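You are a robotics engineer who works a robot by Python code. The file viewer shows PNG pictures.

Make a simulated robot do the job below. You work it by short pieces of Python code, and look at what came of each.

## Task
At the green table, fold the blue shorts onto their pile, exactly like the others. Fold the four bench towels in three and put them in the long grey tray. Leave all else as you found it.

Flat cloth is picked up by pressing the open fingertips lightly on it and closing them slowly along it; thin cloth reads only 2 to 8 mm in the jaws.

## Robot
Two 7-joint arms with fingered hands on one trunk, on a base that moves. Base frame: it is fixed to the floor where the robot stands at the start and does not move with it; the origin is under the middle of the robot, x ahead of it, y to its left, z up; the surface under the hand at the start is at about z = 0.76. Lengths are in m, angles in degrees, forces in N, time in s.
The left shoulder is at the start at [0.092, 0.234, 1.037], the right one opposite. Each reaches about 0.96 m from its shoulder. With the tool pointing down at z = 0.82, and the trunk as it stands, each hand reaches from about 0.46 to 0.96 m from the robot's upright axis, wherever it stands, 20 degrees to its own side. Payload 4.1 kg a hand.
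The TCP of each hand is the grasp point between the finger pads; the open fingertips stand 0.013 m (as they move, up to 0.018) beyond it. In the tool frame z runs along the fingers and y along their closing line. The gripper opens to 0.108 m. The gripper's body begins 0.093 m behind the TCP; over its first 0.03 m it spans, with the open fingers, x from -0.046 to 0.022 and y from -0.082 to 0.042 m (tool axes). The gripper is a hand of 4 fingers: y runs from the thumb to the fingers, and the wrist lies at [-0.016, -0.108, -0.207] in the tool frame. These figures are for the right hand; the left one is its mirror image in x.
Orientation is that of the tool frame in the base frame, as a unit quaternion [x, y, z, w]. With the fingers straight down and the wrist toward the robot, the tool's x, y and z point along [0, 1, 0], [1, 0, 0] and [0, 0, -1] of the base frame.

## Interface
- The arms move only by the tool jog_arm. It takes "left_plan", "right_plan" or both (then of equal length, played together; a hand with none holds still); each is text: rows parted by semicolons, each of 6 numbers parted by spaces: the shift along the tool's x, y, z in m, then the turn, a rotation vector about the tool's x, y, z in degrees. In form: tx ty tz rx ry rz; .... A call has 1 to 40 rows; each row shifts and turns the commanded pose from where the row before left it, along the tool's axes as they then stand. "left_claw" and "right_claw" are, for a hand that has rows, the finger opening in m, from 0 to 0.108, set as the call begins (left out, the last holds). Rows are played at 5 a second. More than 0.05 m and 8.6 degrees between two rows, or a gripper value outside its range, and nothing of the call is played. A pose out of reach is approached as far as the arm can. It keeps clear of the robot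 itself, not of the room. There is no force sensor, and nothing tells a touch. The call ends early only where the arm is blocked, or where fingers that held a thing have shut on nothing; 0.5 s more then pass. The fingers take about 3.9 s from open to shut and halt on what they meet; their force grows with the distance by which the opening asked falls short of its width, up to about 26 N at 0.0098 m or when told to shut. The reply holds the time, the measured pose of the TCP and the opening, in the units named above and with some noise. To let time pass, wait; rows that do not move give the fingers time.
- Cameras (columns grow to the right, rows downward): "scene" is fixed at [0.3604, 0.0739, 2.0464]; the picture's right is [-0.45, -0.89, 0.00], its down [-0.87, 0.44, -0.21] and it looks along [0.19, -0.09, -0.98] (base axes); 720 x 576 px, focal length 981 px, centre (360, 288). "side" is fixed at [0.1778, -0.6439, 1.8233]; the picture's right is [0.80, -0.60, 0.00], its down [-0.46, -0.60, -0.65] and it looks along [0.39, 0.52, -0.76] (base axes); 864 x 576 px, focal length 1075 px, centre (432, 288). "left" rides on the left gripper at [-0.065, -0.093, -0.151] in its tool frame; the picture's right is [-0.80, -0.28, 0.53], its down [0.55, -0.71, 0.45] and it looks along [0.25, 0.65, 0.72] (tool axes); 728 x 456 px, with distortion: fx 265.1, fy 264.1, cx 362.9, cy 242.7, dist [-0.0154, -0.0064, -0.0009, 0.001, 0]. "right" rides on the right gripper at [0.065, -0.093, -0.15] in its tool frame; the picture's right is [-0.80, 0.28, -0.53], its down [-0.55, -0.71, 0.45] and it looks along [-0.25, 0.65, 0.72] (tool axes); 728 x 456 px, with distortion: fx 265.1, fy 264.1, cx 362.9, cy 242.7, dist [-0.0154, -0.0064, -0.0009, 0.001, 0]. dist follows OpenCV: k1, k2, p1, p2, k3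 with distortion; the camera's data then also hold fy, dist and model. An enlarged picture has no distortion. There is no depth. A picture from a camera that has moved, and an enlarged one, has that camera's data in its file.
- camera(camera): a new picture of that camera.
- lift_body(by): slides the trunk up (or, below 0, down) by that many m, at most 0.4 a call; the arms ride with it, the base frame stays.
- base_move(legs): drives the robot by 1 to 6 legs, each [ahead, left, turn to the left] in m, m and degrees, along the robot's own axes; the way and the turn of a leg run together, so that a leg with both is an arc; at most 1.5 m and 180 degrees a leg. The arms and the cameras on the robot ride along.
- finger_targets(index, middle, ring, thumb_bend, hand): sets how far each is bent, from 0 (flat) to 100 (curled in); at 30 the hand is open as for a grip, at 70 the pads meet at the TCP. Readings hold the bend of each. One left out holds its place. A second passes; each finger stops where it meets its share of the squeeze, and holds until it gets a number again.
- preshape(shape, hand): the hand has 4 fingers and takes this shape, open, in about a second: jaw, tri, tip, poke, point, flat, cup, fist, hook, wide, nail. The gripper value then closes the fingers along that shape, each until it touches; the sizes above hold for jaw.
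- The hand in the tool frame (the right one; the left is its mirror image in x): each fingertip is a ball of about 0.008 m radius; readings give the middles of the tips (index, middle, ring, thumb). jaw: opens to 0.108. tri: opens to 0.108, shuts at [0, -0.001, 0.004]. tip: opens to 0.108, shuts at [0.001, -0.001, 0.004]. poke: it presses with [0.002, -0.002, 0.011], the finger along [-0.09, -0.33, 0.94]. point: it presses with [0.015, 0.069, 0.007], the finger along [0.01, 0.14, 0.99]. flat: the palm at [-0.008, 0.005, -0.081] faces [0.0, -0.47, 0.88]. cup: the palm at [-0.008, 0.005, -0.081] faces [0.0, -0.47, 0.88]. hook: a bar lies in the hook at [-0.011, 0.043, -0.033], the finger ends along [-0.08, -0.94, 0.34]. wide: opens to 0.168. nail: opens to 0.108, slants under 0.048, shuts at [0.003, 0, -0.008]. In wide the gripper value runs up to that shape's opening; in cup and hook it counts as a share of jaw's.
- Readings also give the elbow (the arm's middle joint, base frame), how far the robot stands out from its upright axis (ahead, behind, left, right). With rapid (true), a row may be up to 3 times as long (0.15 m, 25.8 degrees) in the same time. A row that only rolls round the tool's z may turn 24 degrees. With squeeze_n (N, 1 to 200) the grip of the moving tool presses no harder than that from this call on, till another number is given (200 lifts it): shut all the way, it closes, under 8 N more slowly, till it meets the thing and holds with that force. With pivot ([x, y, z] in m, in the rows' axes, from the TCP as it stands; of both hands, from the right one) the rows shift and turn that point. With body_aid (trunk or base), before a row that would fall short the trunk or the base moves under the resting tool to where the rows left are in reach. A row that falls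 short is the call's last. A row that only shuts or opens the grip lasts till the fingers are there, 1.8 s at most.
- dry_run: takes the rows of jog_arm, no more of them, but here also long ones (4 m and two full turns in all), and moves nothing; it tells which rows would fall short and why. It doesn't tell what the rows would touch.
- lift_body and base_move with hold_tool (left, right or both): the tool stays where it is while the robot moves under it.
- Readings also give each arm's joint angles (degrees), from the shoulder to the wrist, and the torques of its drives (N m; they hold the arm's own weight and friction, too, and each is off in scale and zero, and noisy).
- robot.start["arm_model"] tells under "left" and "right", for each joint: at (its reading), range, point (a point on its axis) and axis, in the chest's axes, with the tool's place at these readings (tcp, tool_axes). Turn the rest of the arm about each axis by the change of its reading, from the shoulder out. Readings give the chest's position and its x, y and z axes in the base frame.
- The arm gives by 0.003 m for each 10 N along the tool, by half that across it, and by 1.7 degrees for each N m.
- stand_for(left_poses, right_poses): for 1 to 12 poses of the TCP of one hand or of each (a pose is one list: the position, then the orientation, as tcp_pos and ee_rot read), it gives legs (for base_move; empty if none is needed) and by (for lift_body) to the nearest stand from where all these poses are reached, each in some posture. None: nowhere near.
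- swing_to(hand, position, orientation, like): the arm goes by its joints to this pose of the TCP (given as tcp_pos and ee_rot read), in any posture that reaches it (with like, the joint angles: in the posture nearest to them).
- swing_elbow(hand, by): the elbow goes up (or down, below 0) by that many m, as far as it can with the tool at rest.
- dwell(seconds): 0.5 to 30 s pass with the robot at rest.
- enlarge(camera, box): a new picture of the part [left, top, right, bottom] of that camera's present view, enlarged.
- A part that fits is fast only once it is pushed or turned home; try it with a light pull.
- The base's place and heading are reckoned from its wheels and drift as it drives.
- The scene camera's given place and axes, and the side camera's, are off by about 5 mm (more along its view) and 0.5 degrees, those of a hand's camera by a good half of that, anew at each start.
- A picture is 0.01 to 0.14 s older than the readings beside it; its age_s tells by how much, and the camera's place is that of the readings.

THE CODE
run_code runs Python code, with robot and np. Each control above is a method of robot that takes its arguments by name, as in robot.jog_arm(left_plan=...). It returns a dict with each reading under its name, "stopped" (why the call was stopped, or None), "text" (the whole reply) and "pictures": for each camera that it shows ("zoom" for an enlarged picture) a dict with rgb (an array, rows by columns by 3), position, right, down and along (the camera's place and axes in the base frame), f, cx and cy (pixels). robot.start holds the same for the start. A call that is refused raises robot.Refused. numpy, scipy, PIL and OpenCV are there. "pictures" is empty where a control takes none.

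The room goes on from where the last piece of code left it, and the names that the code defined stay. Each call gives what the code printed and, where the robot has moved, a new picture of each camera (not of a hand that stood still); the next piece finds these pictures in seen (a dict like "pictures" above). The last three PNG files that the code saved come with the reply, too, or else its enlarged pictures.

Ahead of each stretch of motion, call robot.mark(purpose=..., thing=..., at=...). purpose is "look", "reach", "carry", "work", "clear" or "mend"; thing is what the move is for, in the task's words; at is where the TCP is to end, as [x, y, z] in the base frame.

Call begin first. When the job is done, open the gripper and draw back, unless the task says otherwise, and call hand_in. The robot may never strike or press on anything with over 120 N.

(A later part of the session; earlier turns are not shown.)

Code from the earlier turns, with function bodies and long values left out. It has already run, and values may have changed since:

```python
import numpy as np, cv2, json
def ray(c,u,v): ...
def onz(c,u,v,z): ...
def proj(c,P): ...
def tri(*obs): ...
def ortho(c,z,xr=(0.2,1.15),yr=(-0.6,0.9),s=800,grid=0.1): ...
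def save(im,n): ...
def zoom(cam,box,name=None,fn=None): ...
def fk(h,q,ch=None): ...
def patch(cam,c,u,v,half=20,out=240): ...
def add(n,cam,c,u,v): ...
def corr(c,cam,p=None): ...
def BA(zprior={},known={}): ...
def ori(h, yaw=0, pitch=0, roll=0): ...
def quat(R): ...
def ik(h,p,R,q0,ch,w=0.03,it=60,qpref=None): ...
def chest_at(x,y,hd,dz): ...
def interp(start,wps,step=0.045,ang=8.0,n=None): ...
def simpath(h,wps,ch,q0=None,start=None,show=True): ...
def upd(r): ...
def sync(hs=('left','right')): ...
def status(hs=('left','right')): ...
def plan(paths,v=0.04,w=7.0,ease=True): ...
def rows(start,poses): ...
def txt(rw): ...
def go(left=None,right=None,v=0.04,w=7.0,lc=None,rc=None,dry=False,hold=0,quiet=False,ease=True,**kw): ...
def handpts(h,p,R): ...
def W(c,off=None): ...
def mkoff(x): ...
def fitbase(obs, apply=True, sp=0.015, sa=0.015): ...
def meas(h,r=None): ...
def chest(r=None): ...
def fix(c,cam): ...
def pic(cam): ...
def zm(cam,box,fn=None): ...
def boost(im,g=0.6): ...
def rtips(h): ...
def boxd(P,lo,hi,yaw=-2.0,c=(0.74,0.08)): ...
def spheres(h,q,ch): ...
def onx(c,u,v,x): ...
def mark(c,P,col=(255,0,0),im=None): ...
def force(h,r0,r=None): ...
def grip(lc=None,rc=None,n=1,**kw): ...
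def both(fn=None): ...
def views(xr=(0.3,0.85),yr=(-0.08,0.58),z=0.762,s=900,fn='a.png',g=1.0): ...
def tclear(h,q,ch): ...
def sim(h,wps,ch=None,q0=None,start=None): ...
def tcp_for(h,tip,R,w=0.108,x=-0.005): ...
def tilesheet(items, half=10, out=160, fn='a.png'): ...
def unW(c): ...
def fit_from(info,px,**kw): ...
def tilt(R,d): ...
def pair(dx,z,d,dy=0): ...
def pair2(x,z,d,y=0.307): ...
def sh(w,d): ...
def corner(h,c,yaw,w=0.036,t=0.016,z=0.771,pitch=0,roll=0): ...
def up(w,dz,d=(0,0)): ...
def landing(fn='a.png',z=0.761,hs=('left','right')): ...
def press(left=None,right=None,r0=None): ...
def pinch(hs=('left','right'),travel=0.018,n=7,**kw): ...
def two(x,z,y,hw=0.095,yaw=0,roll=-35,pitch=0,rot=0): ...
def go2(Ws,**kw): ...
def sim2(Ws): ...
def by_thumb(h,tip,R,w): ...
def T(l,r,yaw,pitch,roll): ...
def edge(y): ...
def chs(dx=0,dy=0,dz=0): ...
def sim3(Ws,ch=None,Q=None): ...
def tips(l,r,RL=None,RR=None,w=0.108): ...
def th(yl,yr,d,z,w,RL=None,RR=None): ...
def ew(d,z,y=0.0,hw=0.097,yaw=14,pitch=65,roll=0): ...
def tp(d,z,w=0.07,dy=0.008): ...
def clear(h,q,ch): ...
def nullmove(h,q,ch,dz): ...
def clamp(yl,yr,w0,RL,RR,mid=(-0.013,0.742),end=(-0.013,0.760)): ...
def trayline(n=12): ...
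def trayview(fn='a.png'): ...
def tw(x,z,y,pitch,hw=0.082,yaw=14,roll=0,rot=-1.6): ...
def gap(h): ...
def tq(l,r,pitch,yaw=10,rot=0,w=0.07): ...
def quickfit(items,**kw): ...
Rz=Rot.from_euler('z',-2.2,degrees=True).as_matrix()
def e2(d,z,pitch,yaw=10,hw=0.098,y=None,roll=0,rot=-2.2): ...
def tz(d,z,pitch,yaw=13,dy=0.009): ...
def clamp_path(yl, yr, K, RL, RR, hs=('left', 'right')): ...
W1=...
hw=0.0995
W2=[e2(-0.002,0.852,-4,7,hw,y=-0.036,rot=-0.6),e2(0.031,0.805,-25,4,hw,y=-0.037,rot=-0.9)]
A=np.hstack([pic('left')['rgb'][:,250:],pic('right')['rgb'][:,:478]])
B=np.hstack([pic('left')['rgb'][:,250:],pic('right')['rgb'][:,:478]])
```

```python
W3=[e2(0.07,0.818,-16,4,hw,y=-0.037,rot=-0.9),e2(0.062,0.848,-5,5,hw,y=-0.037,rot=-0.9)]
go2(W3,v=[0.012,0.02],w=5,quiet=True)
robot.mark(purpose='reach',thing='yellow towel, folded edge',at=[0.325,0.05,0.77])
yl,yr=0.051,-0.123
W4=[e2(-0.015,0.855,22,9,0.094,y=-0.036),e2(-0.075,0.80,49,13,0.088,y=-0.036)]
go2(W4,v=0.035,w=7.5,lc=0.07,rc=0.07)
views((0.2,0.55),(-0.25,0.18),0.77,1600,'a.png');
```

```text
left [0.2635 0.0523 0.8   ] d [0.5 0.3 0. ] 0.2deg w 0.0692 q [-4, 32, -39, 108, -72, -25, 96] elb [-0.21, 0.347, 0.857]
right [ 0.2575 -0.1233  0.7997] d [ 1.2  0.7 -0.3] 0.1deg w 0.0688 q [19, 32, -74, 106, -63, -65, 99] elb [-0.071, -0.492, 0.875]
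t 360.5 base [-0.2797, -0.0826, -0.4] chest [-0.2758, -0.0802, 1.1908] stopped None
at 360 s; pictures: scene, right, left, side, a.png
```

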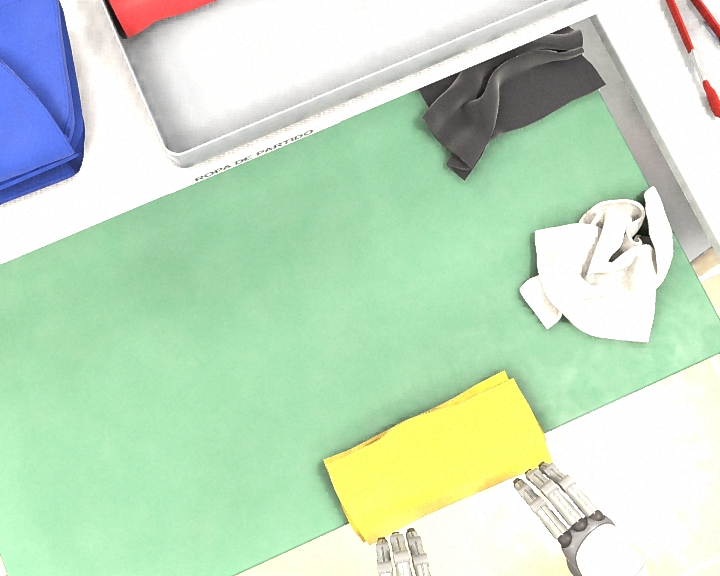

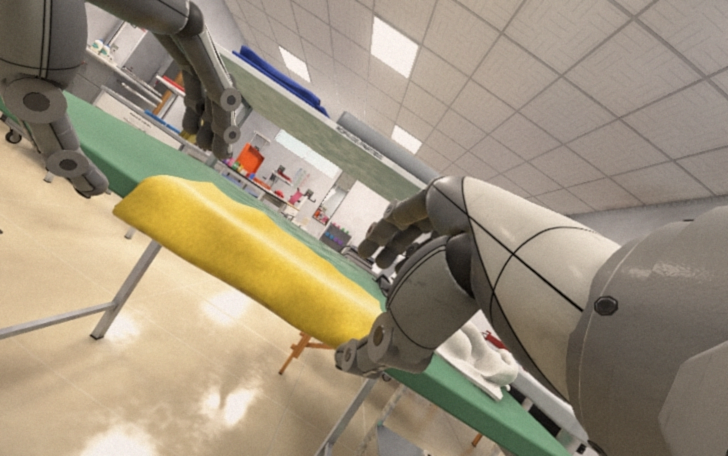

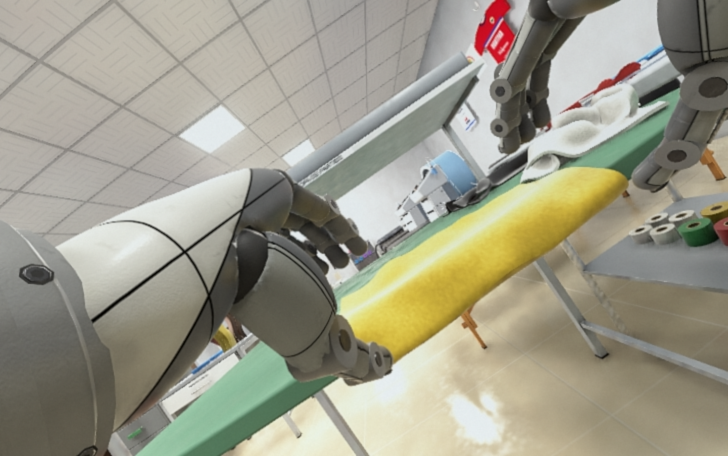

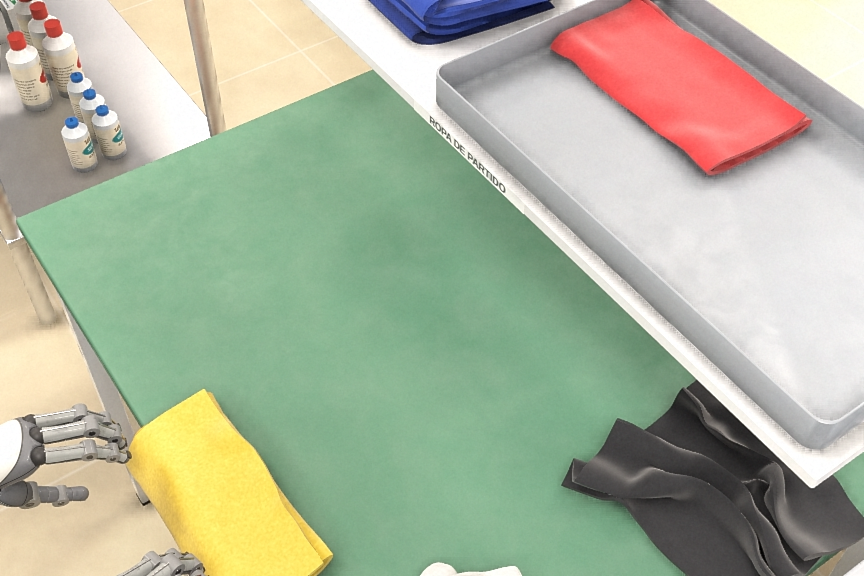

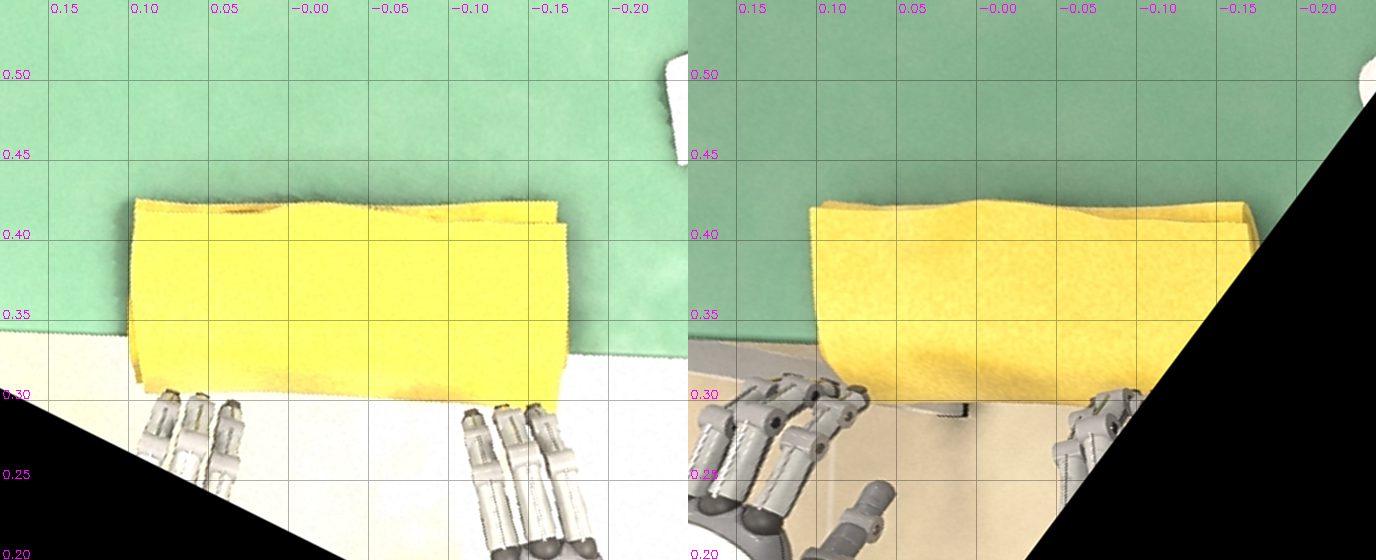

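```python
r=upd(robot.swing_elbow(hand='left',by=0.05))
QL=Rz@ori('left',-14,59,0); QR=Rz@ori('right',14,59,0)
Ws=[th(yl,yr,-0.062,0.722,0.07,tilt(QL,3),tilt(QR,3)),th(yl,yr,-0.034,0.713,0.07,QL,QR),th(yl,yr,-0.003,0.713,0.07,QL,QR)]
sim3(Ws)
go2(Ws,v=0.02,w=5,quiet=True)
A=both(); zr=zm('right',[0,0,260,260]); RT=meas('left')
clamp_path(yl,yr,[(0.07,-0.003,0.713),(0.05,-0.013,0.729),(0.025,-0.014,0.748),(0,-0.013,0.762)],QL,QR)
save(np.vstack([A,both()]),'a.png'); zr2=zm('right',[0,0,260,260]); RT2=meas('left')
def toolgrid(c,pose,s=1):
    im=boost(c['rgb'],0.7).copy(); p,R=pose
    for y in np.arange(-0.10,0.041,0.02):
        for z in np.arange(-0.12,0.021,0.02):
            u,v=proj(c,p+R@np.array([0,y,z])); cv2.circle(im,(int(u),int(v)),3,(255,0,0) if abs(y)<1e-6 or abs(z)<1e-6 else (0,255,255),-1)
    return im
save(np.hstack([toolgrid(zr,RT),toolgrid(zr2,RT2)]),'b.png'); status()
```

```text
l [0.296 0.044 0.759] e0.000 [ 11  40 -56  92 -92 -41 132] elb [-0.12  0.37  0.89] wr [0.08 0.12 0.78] shelf (0.438, 12) table (0.14, 18)
l [0.322 0.044 0.751] e0.000 [ 15  38 -57  85 -98 -43 139] elb [-0.09  0.36  0.89] wr [0.1  0.12 0.77] shelf (0.421, 12) table (0.117, 18)
l [0.353 0.044 0.751] e0.000 [ 18  37 -57  81 -98 -41 142] elb [-0.07  0.35  0.89] wr [0.13 0.12 0.77] shelf (0.394, 12) table (0.099, 18)
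r [ 0.29  -0.117  0.759] e0.000 [ 22  30 -74  90 -76 -62 117] elb [-0.04 -0.48  0.87] wr [ 0.07 -0.18  0.78] shelf (0.431, 12) table (0.14, 18)
r [ 0.316 -0.117  0.751] e0.000 [ 24  28 -74  83 -79 -62 123] elb [-0.03 -0.47  0.88] wr [ 0.09 -0.18  0.77] shelf (0.414, 12) table (0.118, 18)
r [ 0.347 -0.117  0.751] e0.000 [ 27  27 -74  79 -78 -60 126] elb [-0.01 -0.46  0.88] wr [ 0.12 -0.18  0.77] shelf (0.388, 12) table (0.099, 18)
left w 0.0 [68.0, 68.0, 70.0, 67.0] d [ 0.2 -1.5  2.3] [[-0.01, 0.008, 0.005], [0.009, 0.01, 0.006], [0.028, 0.006, 0.002], [0.0, -0.014, 0.003]] None 366.6
right w 0.0 [67.0, 68.0, 70.0, 67.0] d [1.7 0.6 3.8] [[0.01, 0.007, 0.006], [-0.008, 0.008, 0.006], [-0.028, 0.005, 0.003], [0.0, -0.013, 0.003]] None 366.6
left [0.3261 0.0471 0.7727] d [ 0.2 -1.5  2.3] 0.3deg w 0.0 q [14, 40, -55, 89, -95, -41, 137] elb [-0.092, 0.379, 0.896]
right [ 0.3211 -0.1201  0.7742] d [1.7 0.6 3.8] 0.5deg w 0.0 q [24, 29, -73, 87, -78, -61, 120] elb [-0.038, -0.471, 0.879]
t 366.6 base [-0.2797, -0.0827, -0.4] chest [-0.2764, -0.0805, 1.1903] stopped None
at 367 s; pictures: scene, right, left, side, a.png, b.png
```

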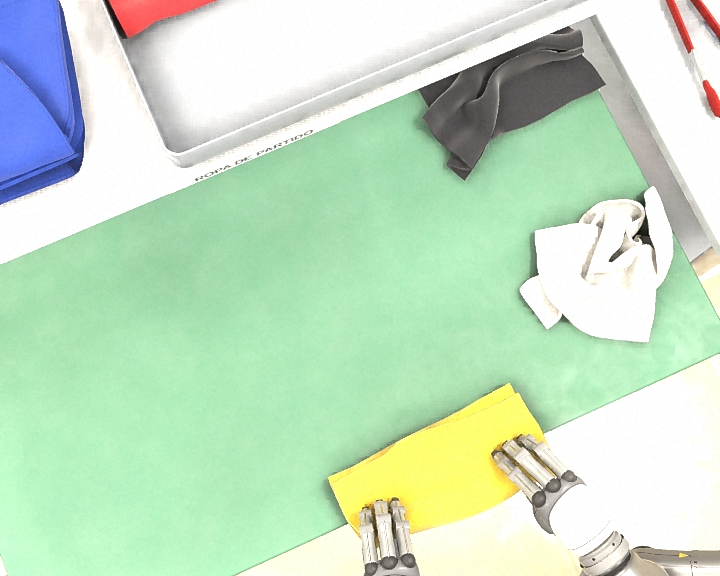

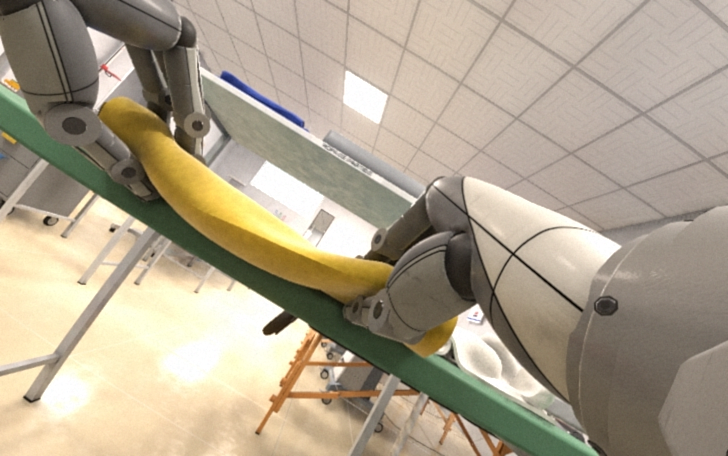

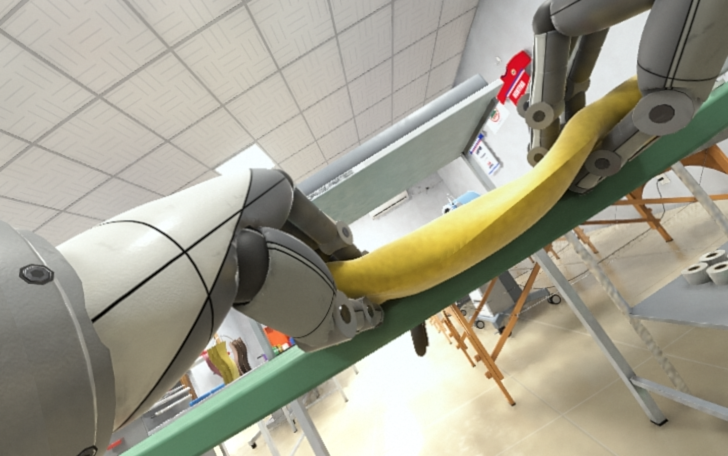

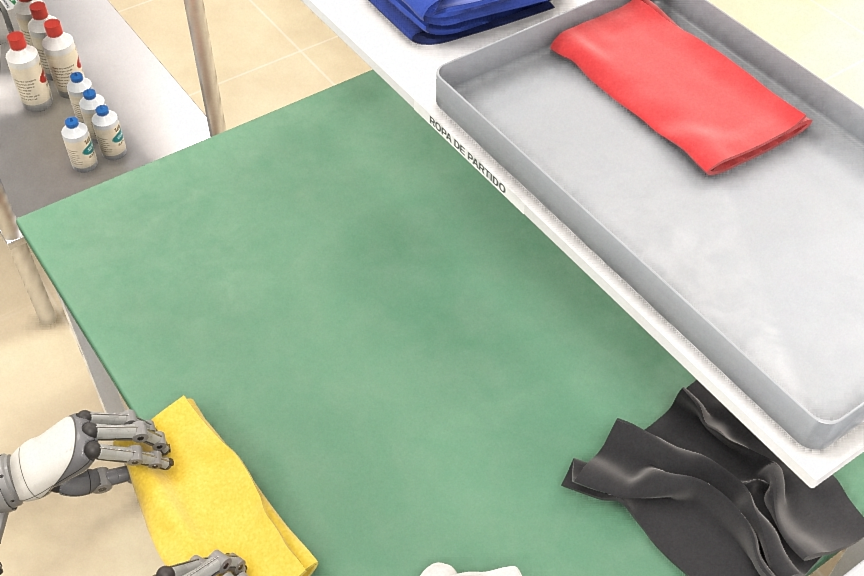

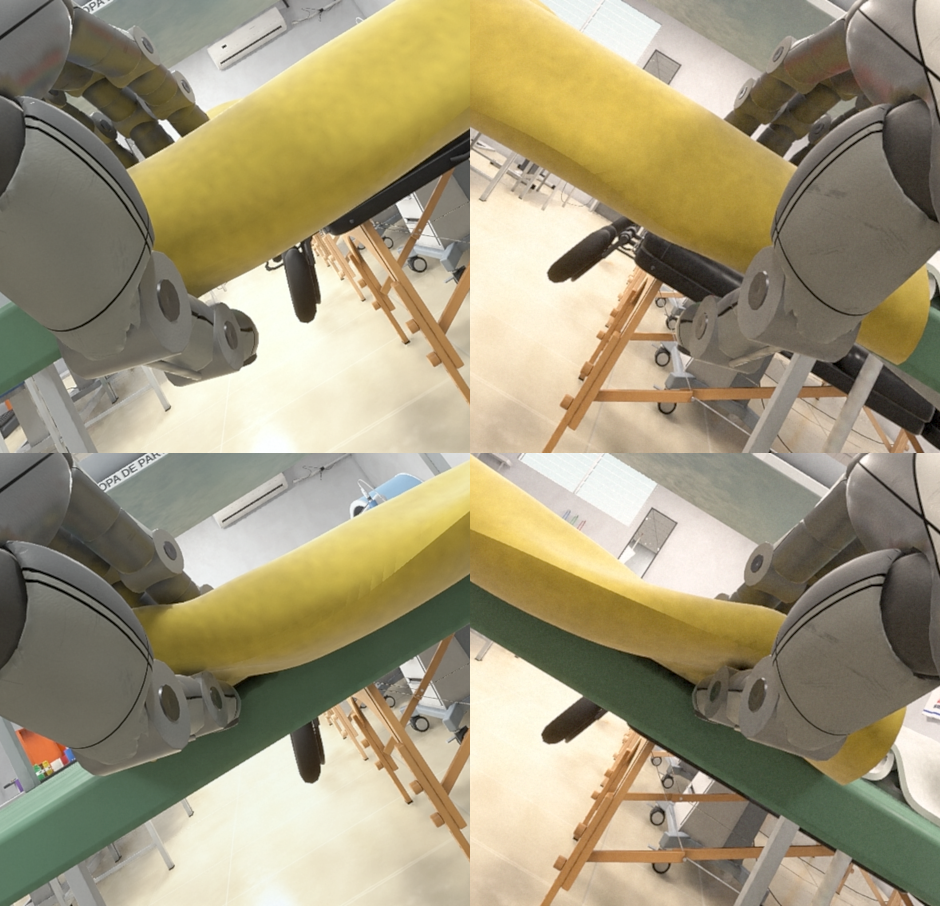

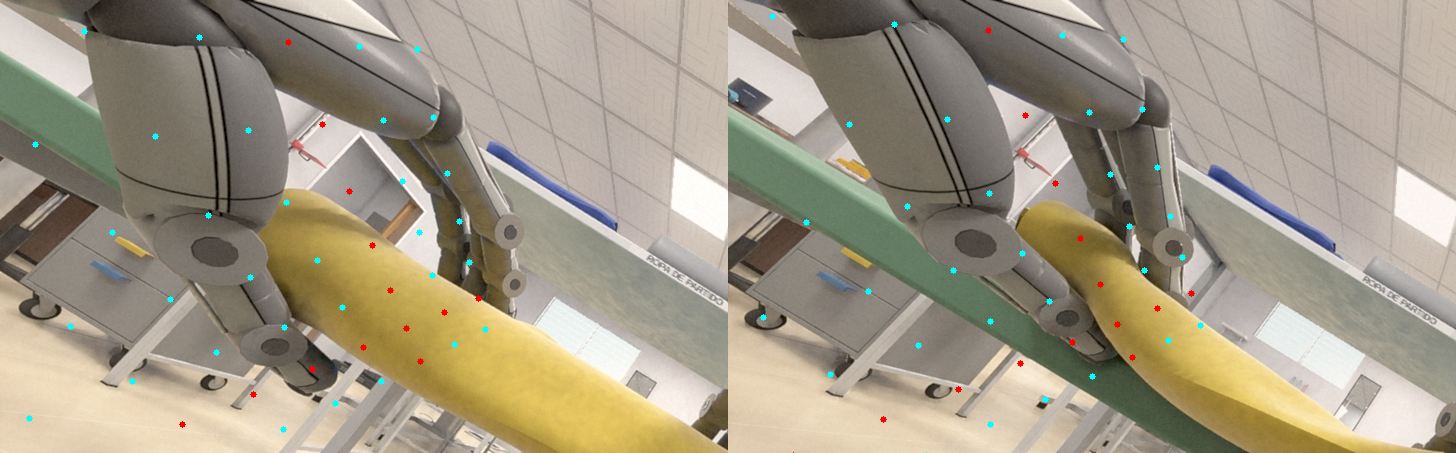

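```python
yc=-0.0365
def tw(x,z,y,pitch,hw=0.084,yaw=14,roll=0,rot=-2.2): return two(x,z,y,hw=hw,yaw=yaw,roll=roll,pitch=pitch,rot=rot)
Wb=[tw(0.325,0.797,yc,55),tw(0.37,0.87,yc,44),tw(0.46,0.97,yc,36),tw(0.56,1.06,yc,33)]
Q=sim3(Wb)
yh=-0.042
Wc=[tw(0.885,1.185,yh,31),tw(0.91,1.14,yh,29),tw(0.885,1.12,yh,27),tw(0.84,1.09,yh,23),tw(0.80,1.105,yh,23),tw(0.77,1.15,yh,23)]
Q2=sim3(Wc,chs(0.28,0,0.16),Q)
```

```text
l [0.328 0.047 0.797] e0.000 [ 13  40 -52  95 -84 -36 124] elb [-0.1   0.37  0.9 ] wr [0.11 0.13 0.83] shelf (0.392, 12) table (0.143, 18)
l [0.373 0.047 0.87 ] e0.000 [ 24  45 -56 108 -39 -41  90] elb [-0.04  0.39  0.94] wr [0.16 0.12 0.94] shelf (0.317, 12) table (0.15, 3)
l [0.463 0.047 0.97 ] e0.000 [ 47  50 -61 108  -5 -47  78] elb [0.07 0.39 1.05] wr [0.27 0.12 1.07] shelf (0.202, 12) table (0.167, 2)
l [0.563 0.047 1.06 ] e0.000 [ 66  49 -65  92  18 -42  69] elb [0.13 0.35 1.13] wr [0.37 0.12 1.17] shelf (0.107, 12) table (0.214, 2)
r [ 0.322 -0.12   0.797] e0.000 [ 24  31 -71  94 -69 -59 111] elb [-0.03 -0.49  0.88] wr [ 0.1  -0.18  0.83] shelf (0.385, 12) table (0.152, 3)
r [ 0.367 -0.12   0.87 ] e0.000 [ 32  32 -66 106 -39 -61  88] elb [ 0.02 -0.49  0.92] wr [ 0.15 -0.18  0.94] shelf (0.31, 12) table (0.151, 3)
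r [ 0.457 -0.12   0.97 ] e0.000 [ 49  34 -61 105  -9 -64  76] elb [ 0.11 -0.47  1.  ] wr [ 0.26 -0.18  1.07] shelf (0.195, 12) table (0.168, 2)
r [ 0.557 -0.12   1.06 ] e0.000 [ 64  33 -57  90  10 -58  67] elb [ 0.17 -0.44  1.09] wr [ 0.36 -0.18  1.17] shelf (0.099, 12) table (0.216, 2)
l [0.888 0.042 1.185] e0.000 [ 68  43 -67  79  21 -35  66] elb [0.43 0.32 1.29] wr [0.7  0.11 1.31] shelf (0.055, 16) table (0.423, 2)
l [0.913 0.042 1.14 ] e0.000 [ 68  38 -70  69  23 -30  63] elb [0.44 0.29 1.27] wr [0.73 0.11 1.27] shelf (0.031, 16) table (0.387, 2)
l [0.888 0.042 1.12 ] e0.000 [ 65  39 -70  74  22 -33  65] elb [0.43 0.3  1.26] wr [0.71 0.11 1.26] shelf (0.023, 16) table (0.374, 2)
l [0.843 0.042 1.09 ] e0.000 [ 62  43 -70  84  21 -39  66] elb [0.41 0.33 1.25] wr [0.67 0.11 1.24] shelf (0.0, 15) table (0.359, 2)
l [0.803 0.042 1.105] e0.000 [ 61  47 -69  94  19 -44  69] elb [0.4  0.35 1.26] wr [0.63 0.11 1.25] shelf (0.0, 15) table (0.363, 2)
l [0.773 0.042 1.15 ] e0.000 [ 63  51 -68 104  22 -50  70] elb [0.39 0.37 1.28] wr [0.6  0.11 1.3 ] shelf (0.012, 16) table (0.387, 2)
r [ 0.882 -0.126  1.185] e0.000 [ 66  29 -59  77  12 -50  65] elb [ 0.45 -0.42  1.24] wr [ 0.69 -0.18  1.31] shelf (0.084, 15) table (0.411, 4)
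r [ 0.907 -0.126  1.14 ] e0.000 [ 66  25 -61  66  13 -43  64] elb [ 0.45 -0.39  1.23] wr [ 0.72 -0.18  1.27] shelf (0.041, 15) table (0.386, 2)
r [ 0.882 -0.126  1.12 ] e0.000 [ 63  27 -61  72  13 -47  65] elb [ 0.45 -0.41  1.22] wr [ 0.7  -0.18  1.26] shelf (0.023, 15) table (0.374, 2)
r [ 0.837 -0.126  1.09 ] e0.000 [ 59  29 -62  81  13 -53  66] elb [ 0.43 -0.43  1.2 ] wr [ 0.66 -0.18  1.24] shelf (0.0, 15) table (0.359, 2)
r [ 0.797 -0.126  1.105] e0.000 [ 57  32 -61  92  12 -60  68] elb [ 0.42 -0.45  1.2 ] wr [ 0.62 -0.18  1.25] shelf (0.001, 16) table (0.364, 2)
r [ 0.767 -0.126  1.15 ] e0.000 [ 59  35 -59 101  15 -68  68] elb [ 0.43 -0.46  1.22] wr [ 0.59 -0.18  1.3 ] shelf (0.004, 16) table (0.374, 4)
at 367 s; pictures: none, as the robot has not moved
```

```python
robot.mark(purpose='carry',thing='yellow towel, into the grey tray',at=[0.843,0.042,1.09])
go2(Wb,v=[0.015,0.03,0.04,0.04],w=6,quiet=True)
r=upd(robot.lift_body(by=0.16)); sync(); status()
lk=pic('left');rk=pic('right');sd=pic('side')
a=zm('side',[290,120,500,300]); save(boost(a['rgb'],0.9),'a.png')
```

```text
left [0.5642 0.047  1.2183] d [0. 0. 0.] 0.0deg w 0.0 q [66, 50, -66, 94, 18, -42, 71] elb [0.129, 0.363, 1.298]
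right [ 0.5588 -0.1173  1.2189] d [0. 0. 0.] 0.0deg w 0.0 q [65, 34, -58, 92, 10, -60, 68] elb [0.155, -0.44, 1.248]
t 372.3 base [-0.2797, -0.0826, -0.4] chest [-0.2708, -0.0798, 1.3486] stopped None
at 372 s; pictures: scene, right, left, side, a.png
```

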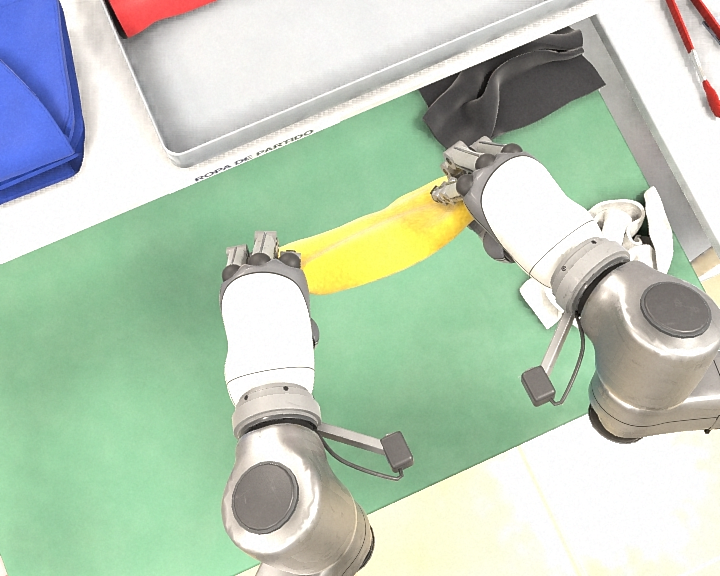

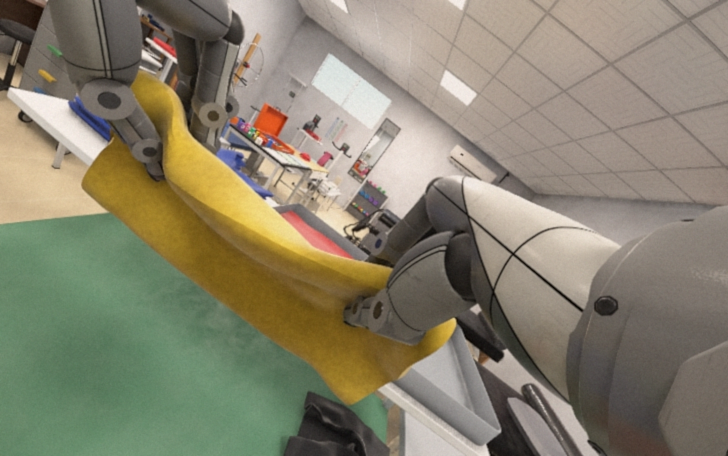

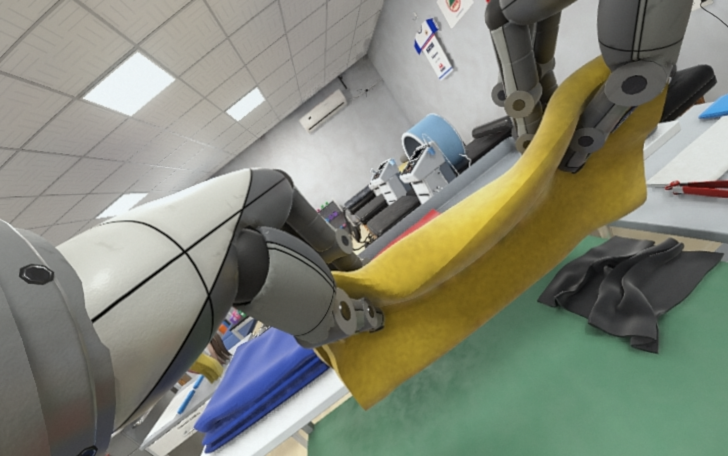

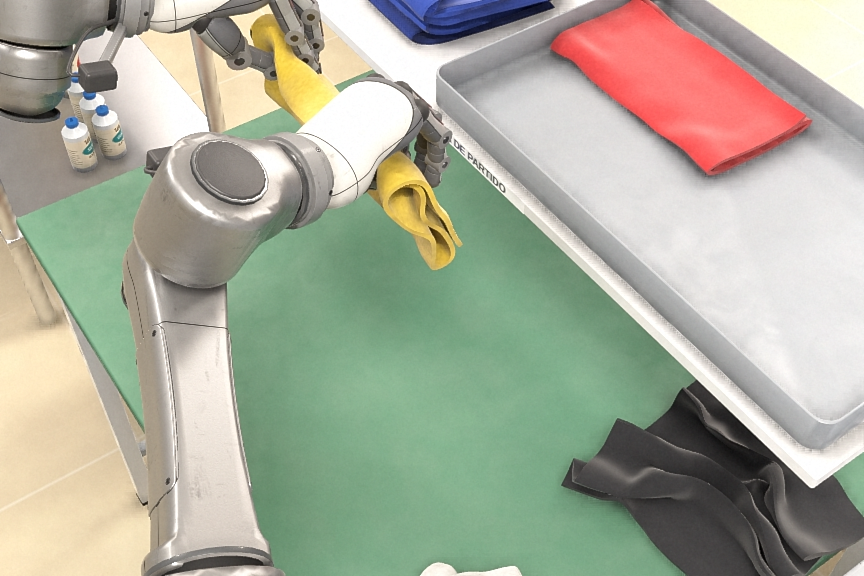

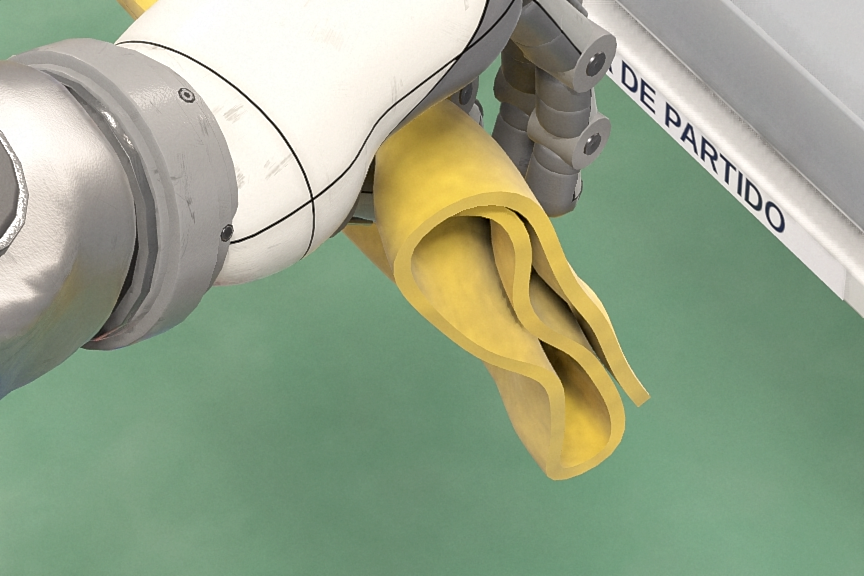

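```python
print('BL',tri((lk,365,410),(rk,83,186)),'BR',tri((lk,645,202),(rk,349,404),(sd,436,269)))
r=upd(robot.base_move(legs=[[0.285,0,0]])); sync(); status()
trayview()
lk=pic('left');rk=pic('right');sd=pic('side')
```

```text
BL (array([0.5514, 0.0949, 1.1568]), [0.001, 0.001]) BR (array([ 0.5558, -0.1659,  1.1374]), [0.0017, 0.001, 0.0007])
left [0.8443 0.0498 1.2201] d [0. 0. 0.] 0.0deg w 0.0 q [67, 50, -66, 94, 18, -42, 71] elb [0.41, 0.361, 1.299]
right [ 0.8384 -0.1145  1.22  ] d [0. 0. 0.] 0.0deg w 0.0 q [65, 34, -58, 92, 10, -60, 68] elb [0.4359, -0.442, 1.248]
t 375.7 base [0.0057, -0.0806, -0.6] chest [0.0092, -0.0817, 1.3487] stopped None
at 376 s; pictures: scene, right, left, side, a.png
```

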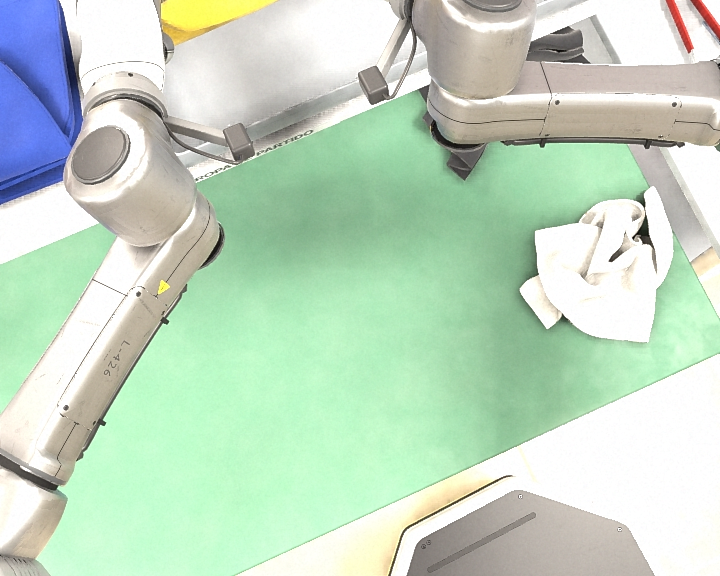

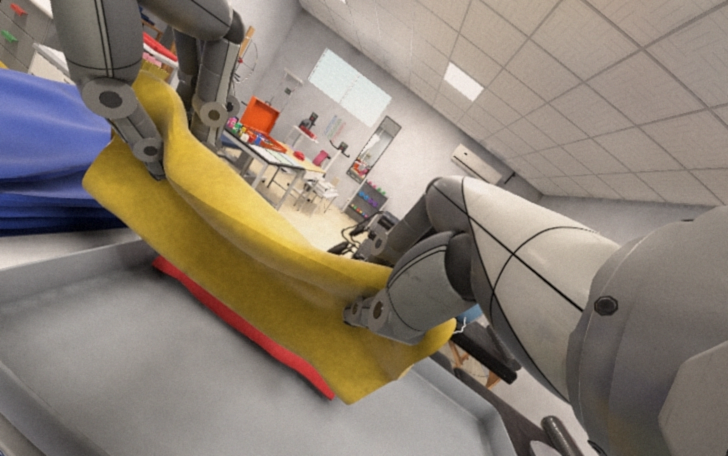

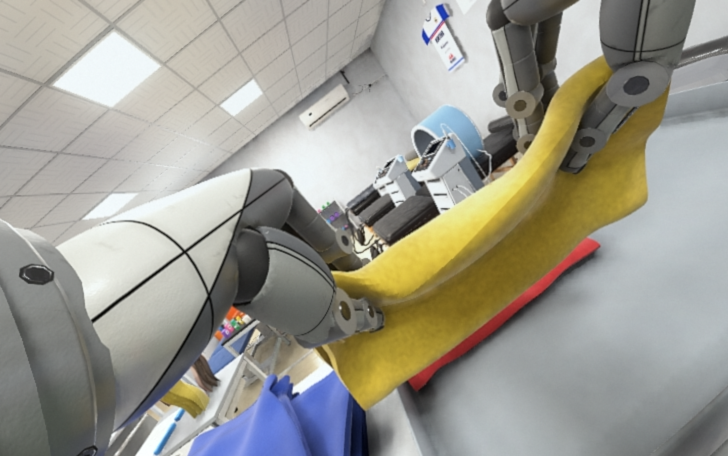

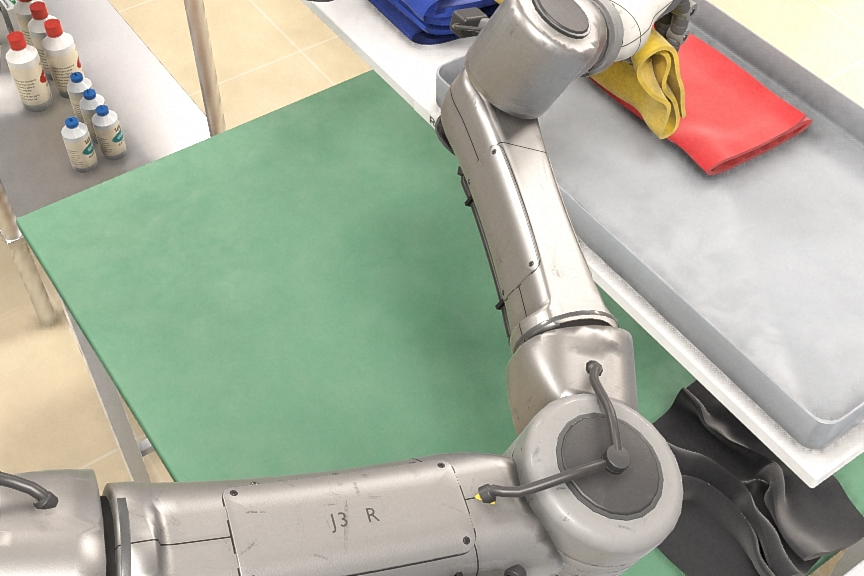

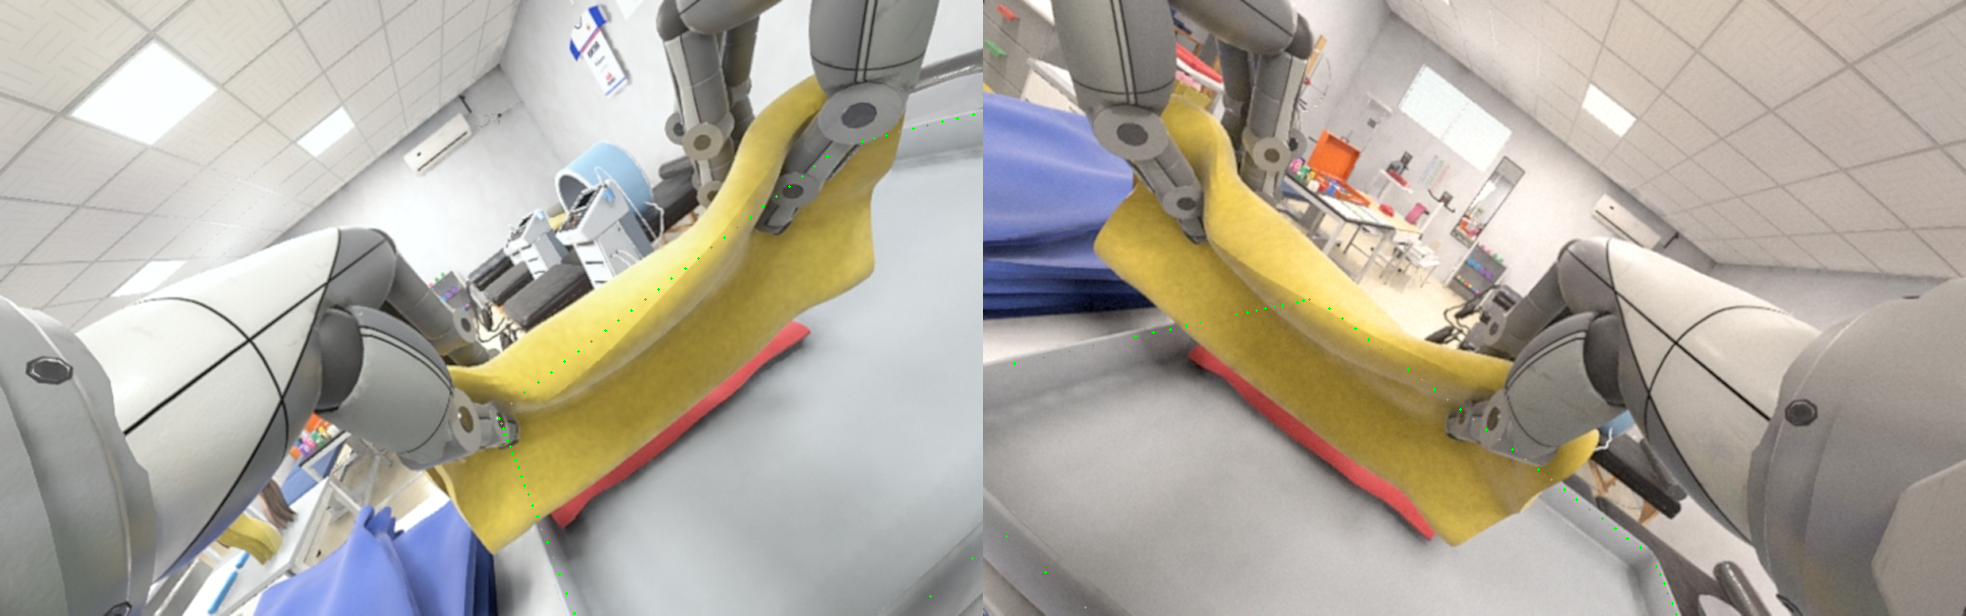

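```python
print('red CL',tri((lk,418,392),(rk,152,264)),'CR',tri((lk,599,246),(rk,332,400)))
BR=tri((lk,646,202),(rk,349,404)); print('BL',tri((lk,365,410),(rk,83,186)),'BR',BR,'side',onz(sd,664,139,BR[0][2]).round(4))
print('left rim',onz(lk,410,420,1.093).round(3),onz(lk,424,455,1.093).round(3),onz(rk,2,270,1.093).round(3),onz(rk,100,246,1.093).round(3))
a=zm('right',[0,330,160,456]); b=zm('left',[600,360,728,456]); P=trayline(60)
save(np.hstack([boost(mark(a,P[P[:,0]<0.76]),0.7),boost(mark(b,P[P[:,0]<0.76]),0.7)]),'a.png')
```

```text
red CL (array([0.9149, 0.0783, 1.0614]), [0.0014, 0.0014]) CR (array([ 0.9096, -0.1795,  1.0618]), [0.0008, 0.0008])
BL (array([0.8316, 0.0979, 1.1582]), [0.0007, 0.0007]) BR (array([ 0.8346, -0.1629,  1.1393]), [0.0012, 0.0012]) side [ 0.8318 -0.1645  1.1393]
left rim [0.862 0.09  1.093] [0.83  0.09  1.093] [0.794 0.094 1.093] [0.862 0.095 1.093]
at 376 s; pictures: a.png
```

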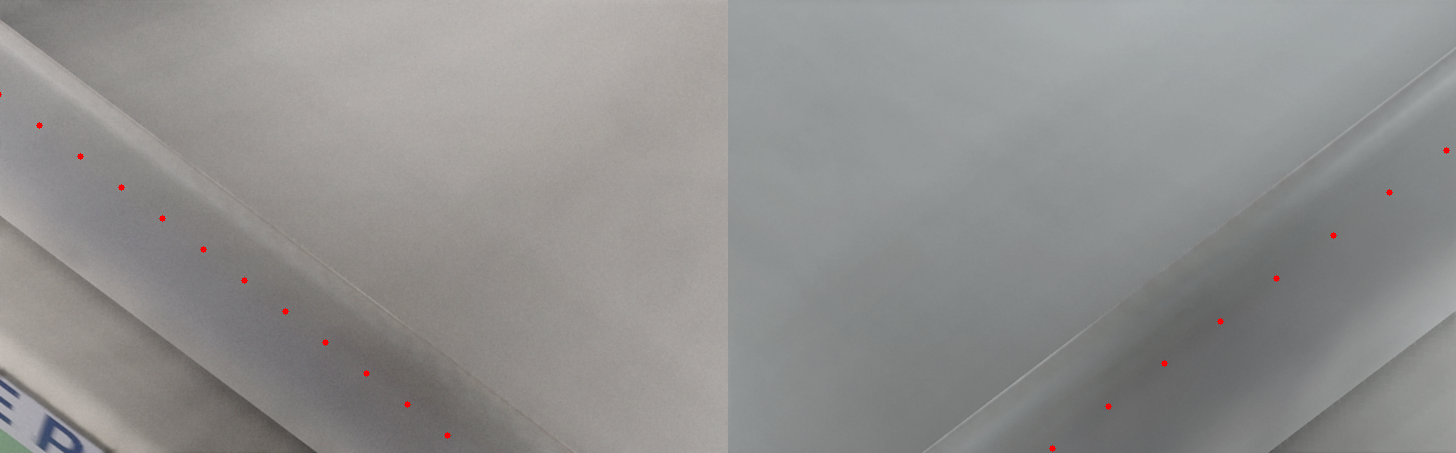

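```python
for z in(1.093,1.099):
    print(z,onz(a,0,20,z).round(4),onz(a,575,450,z).round(4),onz(b,197,450,z).round(4),onz(b,727,50,z).round(4))
print('base of wall',onz(a,0,215,1.05).round(4),onz(a,318,452,1.05).round(4),onz(b,540,452,1.05).round(4))
sc=pic('scene')
for z in(1.093,1.099): print('side',onz(sd,700,312,z).round(4),onz(sd,810,415,z).round(4),'scene',onz(sc,300,102,z).round(4))
print(a['position'],b['position'])
```

```text
1.093 [0.7566 0.0582 1.093 ] [ 0.7524 -0.0687  1.093 ] [ 0.7532 -0.0055  1.093 ] [ 0.7498 -0.0904  1.093 ]
1.099 [0.7538 0.0541 1.099 ] [ 0.7498 -0.0692  1.099 ] [ 0.7509 -0.0044  1.099 ] [ 0.7476 -0.0867  1.099 ]
base of wall [0.755 0.046 1.05 ] [ 0.7524 -0.029   1.05  ] [ 0.7504 -0.0452  1.05  ]
side [ 0.7375 -0.314   1.093 ] [ 0.73   -0.4443  1.093 ] scene [ 0.7498 -0.0487  1.093 ]
side [ 0.733  -0.3168  1.099 ] [ 0.7254 -0.4459  1.099 ] scene [ 0.7474 -0.048   1.099 ]
[ 0.66259864 -0.08348995  1.29829897] [0.67529938 0.03142178 1.29344609]
at 376 s; pictures: none, as the robot has not moved
```

```python
yh=-0.0495
def ty(x,z,p,yaw=13): return tw(x,z,yh,p,hw=0.083,yaw=yaw,rot=-4.3)
Wc=[ty(0.885,1.18,31),ty(0.899,1.145,29),ty(0.897,1.128,28),ty(0.87,1.112,26),ty(0.848,1.096,24),ty(0.834,1.087,22)]
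sim3(Wc)
go2(Wc[:3],v=[0.025,0.02,0.01],w=5,quiet=True)
a=zm('side',[560,20,780,200]); A=boost(a['rgb'],0.85)
lk=pic('left');rk=pic('right'); save(boost(np.hstack([rk['rgb'][60:,:520],lk['rgb'][60:,208:]]),0.75),'b.png'); save(A,'a.png'); status()
```

```text
l [0.891 0.033 1.18 ] e0.000 [ 69  42 -69  79  21 -34  67] elb [0.44 0.32 1.29] wr [0.71 0.11 1.3 ] shelf (0.056, 16) table (0.417, 2)
l [0.905 0.033 1.145] e0.000 [ 68  39 -71  73  22 -31  65] elb [0.44 0.3  1.27] wr [0.72 0.11 1.27] shelf (0.04, 16) table (0.391, 2)
l [0.903 0.033 1.128] e0.000 [ 67  38 -71  72  22 -31  65] elb [0.44 0.3  1.27] wr [0.72 0.11 1.26] shelf (0.03, 15) table (0.378, 2)
l [0.876 0.033 1.112] e0.000 [ 65  41 -71  78  21 -35  66] elb [0.43 0.31 1.26] wr [0.7  0.1  1.25] shelf (0.016, 15) table (0.369, 2)
l [0.854 0.033 1.096] e0.000 [ 64  42 -72  82  21 -37  67] elb [0.43 0.32 1.26] wr [0.68 0.1  1.24] shelf (0.002, 15) table (0.361, 2)
l [0.84  0.033 1.087] e0.000 [ 64  43 -72  85  22 -39  67] elb [0.42 0.33 1.26] wr [0.68 0.1  1.24] shelf (0.0, 15) table (0.359, 2)
r [ 0.879 -0.132  1.18 ] e0.000 [ 65  30 -59  80  10 -54  68] elb [ 0.45 -0.42  1.24] wr [ 0.68 -0.18  1.3 ] shelf (0.079, 16) table (0.405, 4)
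r [ 0.893 -0.132  1.145] e0.000 [ 64  28 -60  73  11 -50  68] elb [ 0.46 -0.41  1.23] wr [ 0.7  -0.18  1.27] shelf (0.046, 16) table (0.389, 2)
r [ 0.891 -0.132  1.128] e0.000 [ 64  27 -61  73  11 -49  68] elb [ 0.45 -0.4   1.22] wr [ 0.7  -0.18  1.26] shelf (0.03, 16) table (0.376, 2)
r [ 0.864 -0.132  1.112] e0.000 [ 61  29 -61  78  11 -53  69] elb [ 0.45 -0.42  1.21] wr [ 0.68 -0.18  1.25] shelf (0.016, 15) table (0.368, 2)
r [ 0.842 -0.132  1.096] e0.000 [ 59  30 -61  83  11 -56  69] elb [ 0.44 -0.43  1.2 ] wr [ 0.66 -0.18  1.24] shelf (0.002, 15) table (0.36, 2)
r [ 0.828 -0.132  1.087] e0.000 [ 59  30 -62  85  12 -58  69] elb [ 0.44 -0.43  1.2 ] wr [ 0.65 -0.18  1.24] shelf (0.0, 15) table (0.358, 2)
left [0.9035 0.0322 1.1285] d [ 0.3 -1.1  0.5] 0.5deg w 0.0 q [66, 39, -69, 73, 22, -32, 64] elb [0.437, 0.297, 1.264]
right [ 0.8914 -0.1312  1.1282] d [0.7 1.1 0.2] 0.4deg w 0.0 q [63, 28, -60, 74, 10, -50, 68] elb [0.437, -0.409, 1.223]
t 377.8 base [0.0057, -0.0806, -0.6] chest [0.0097, -0.0819, 1.348] stopped None
at 378 s; pictures: scene, right, left, side, b.png, a.png
```

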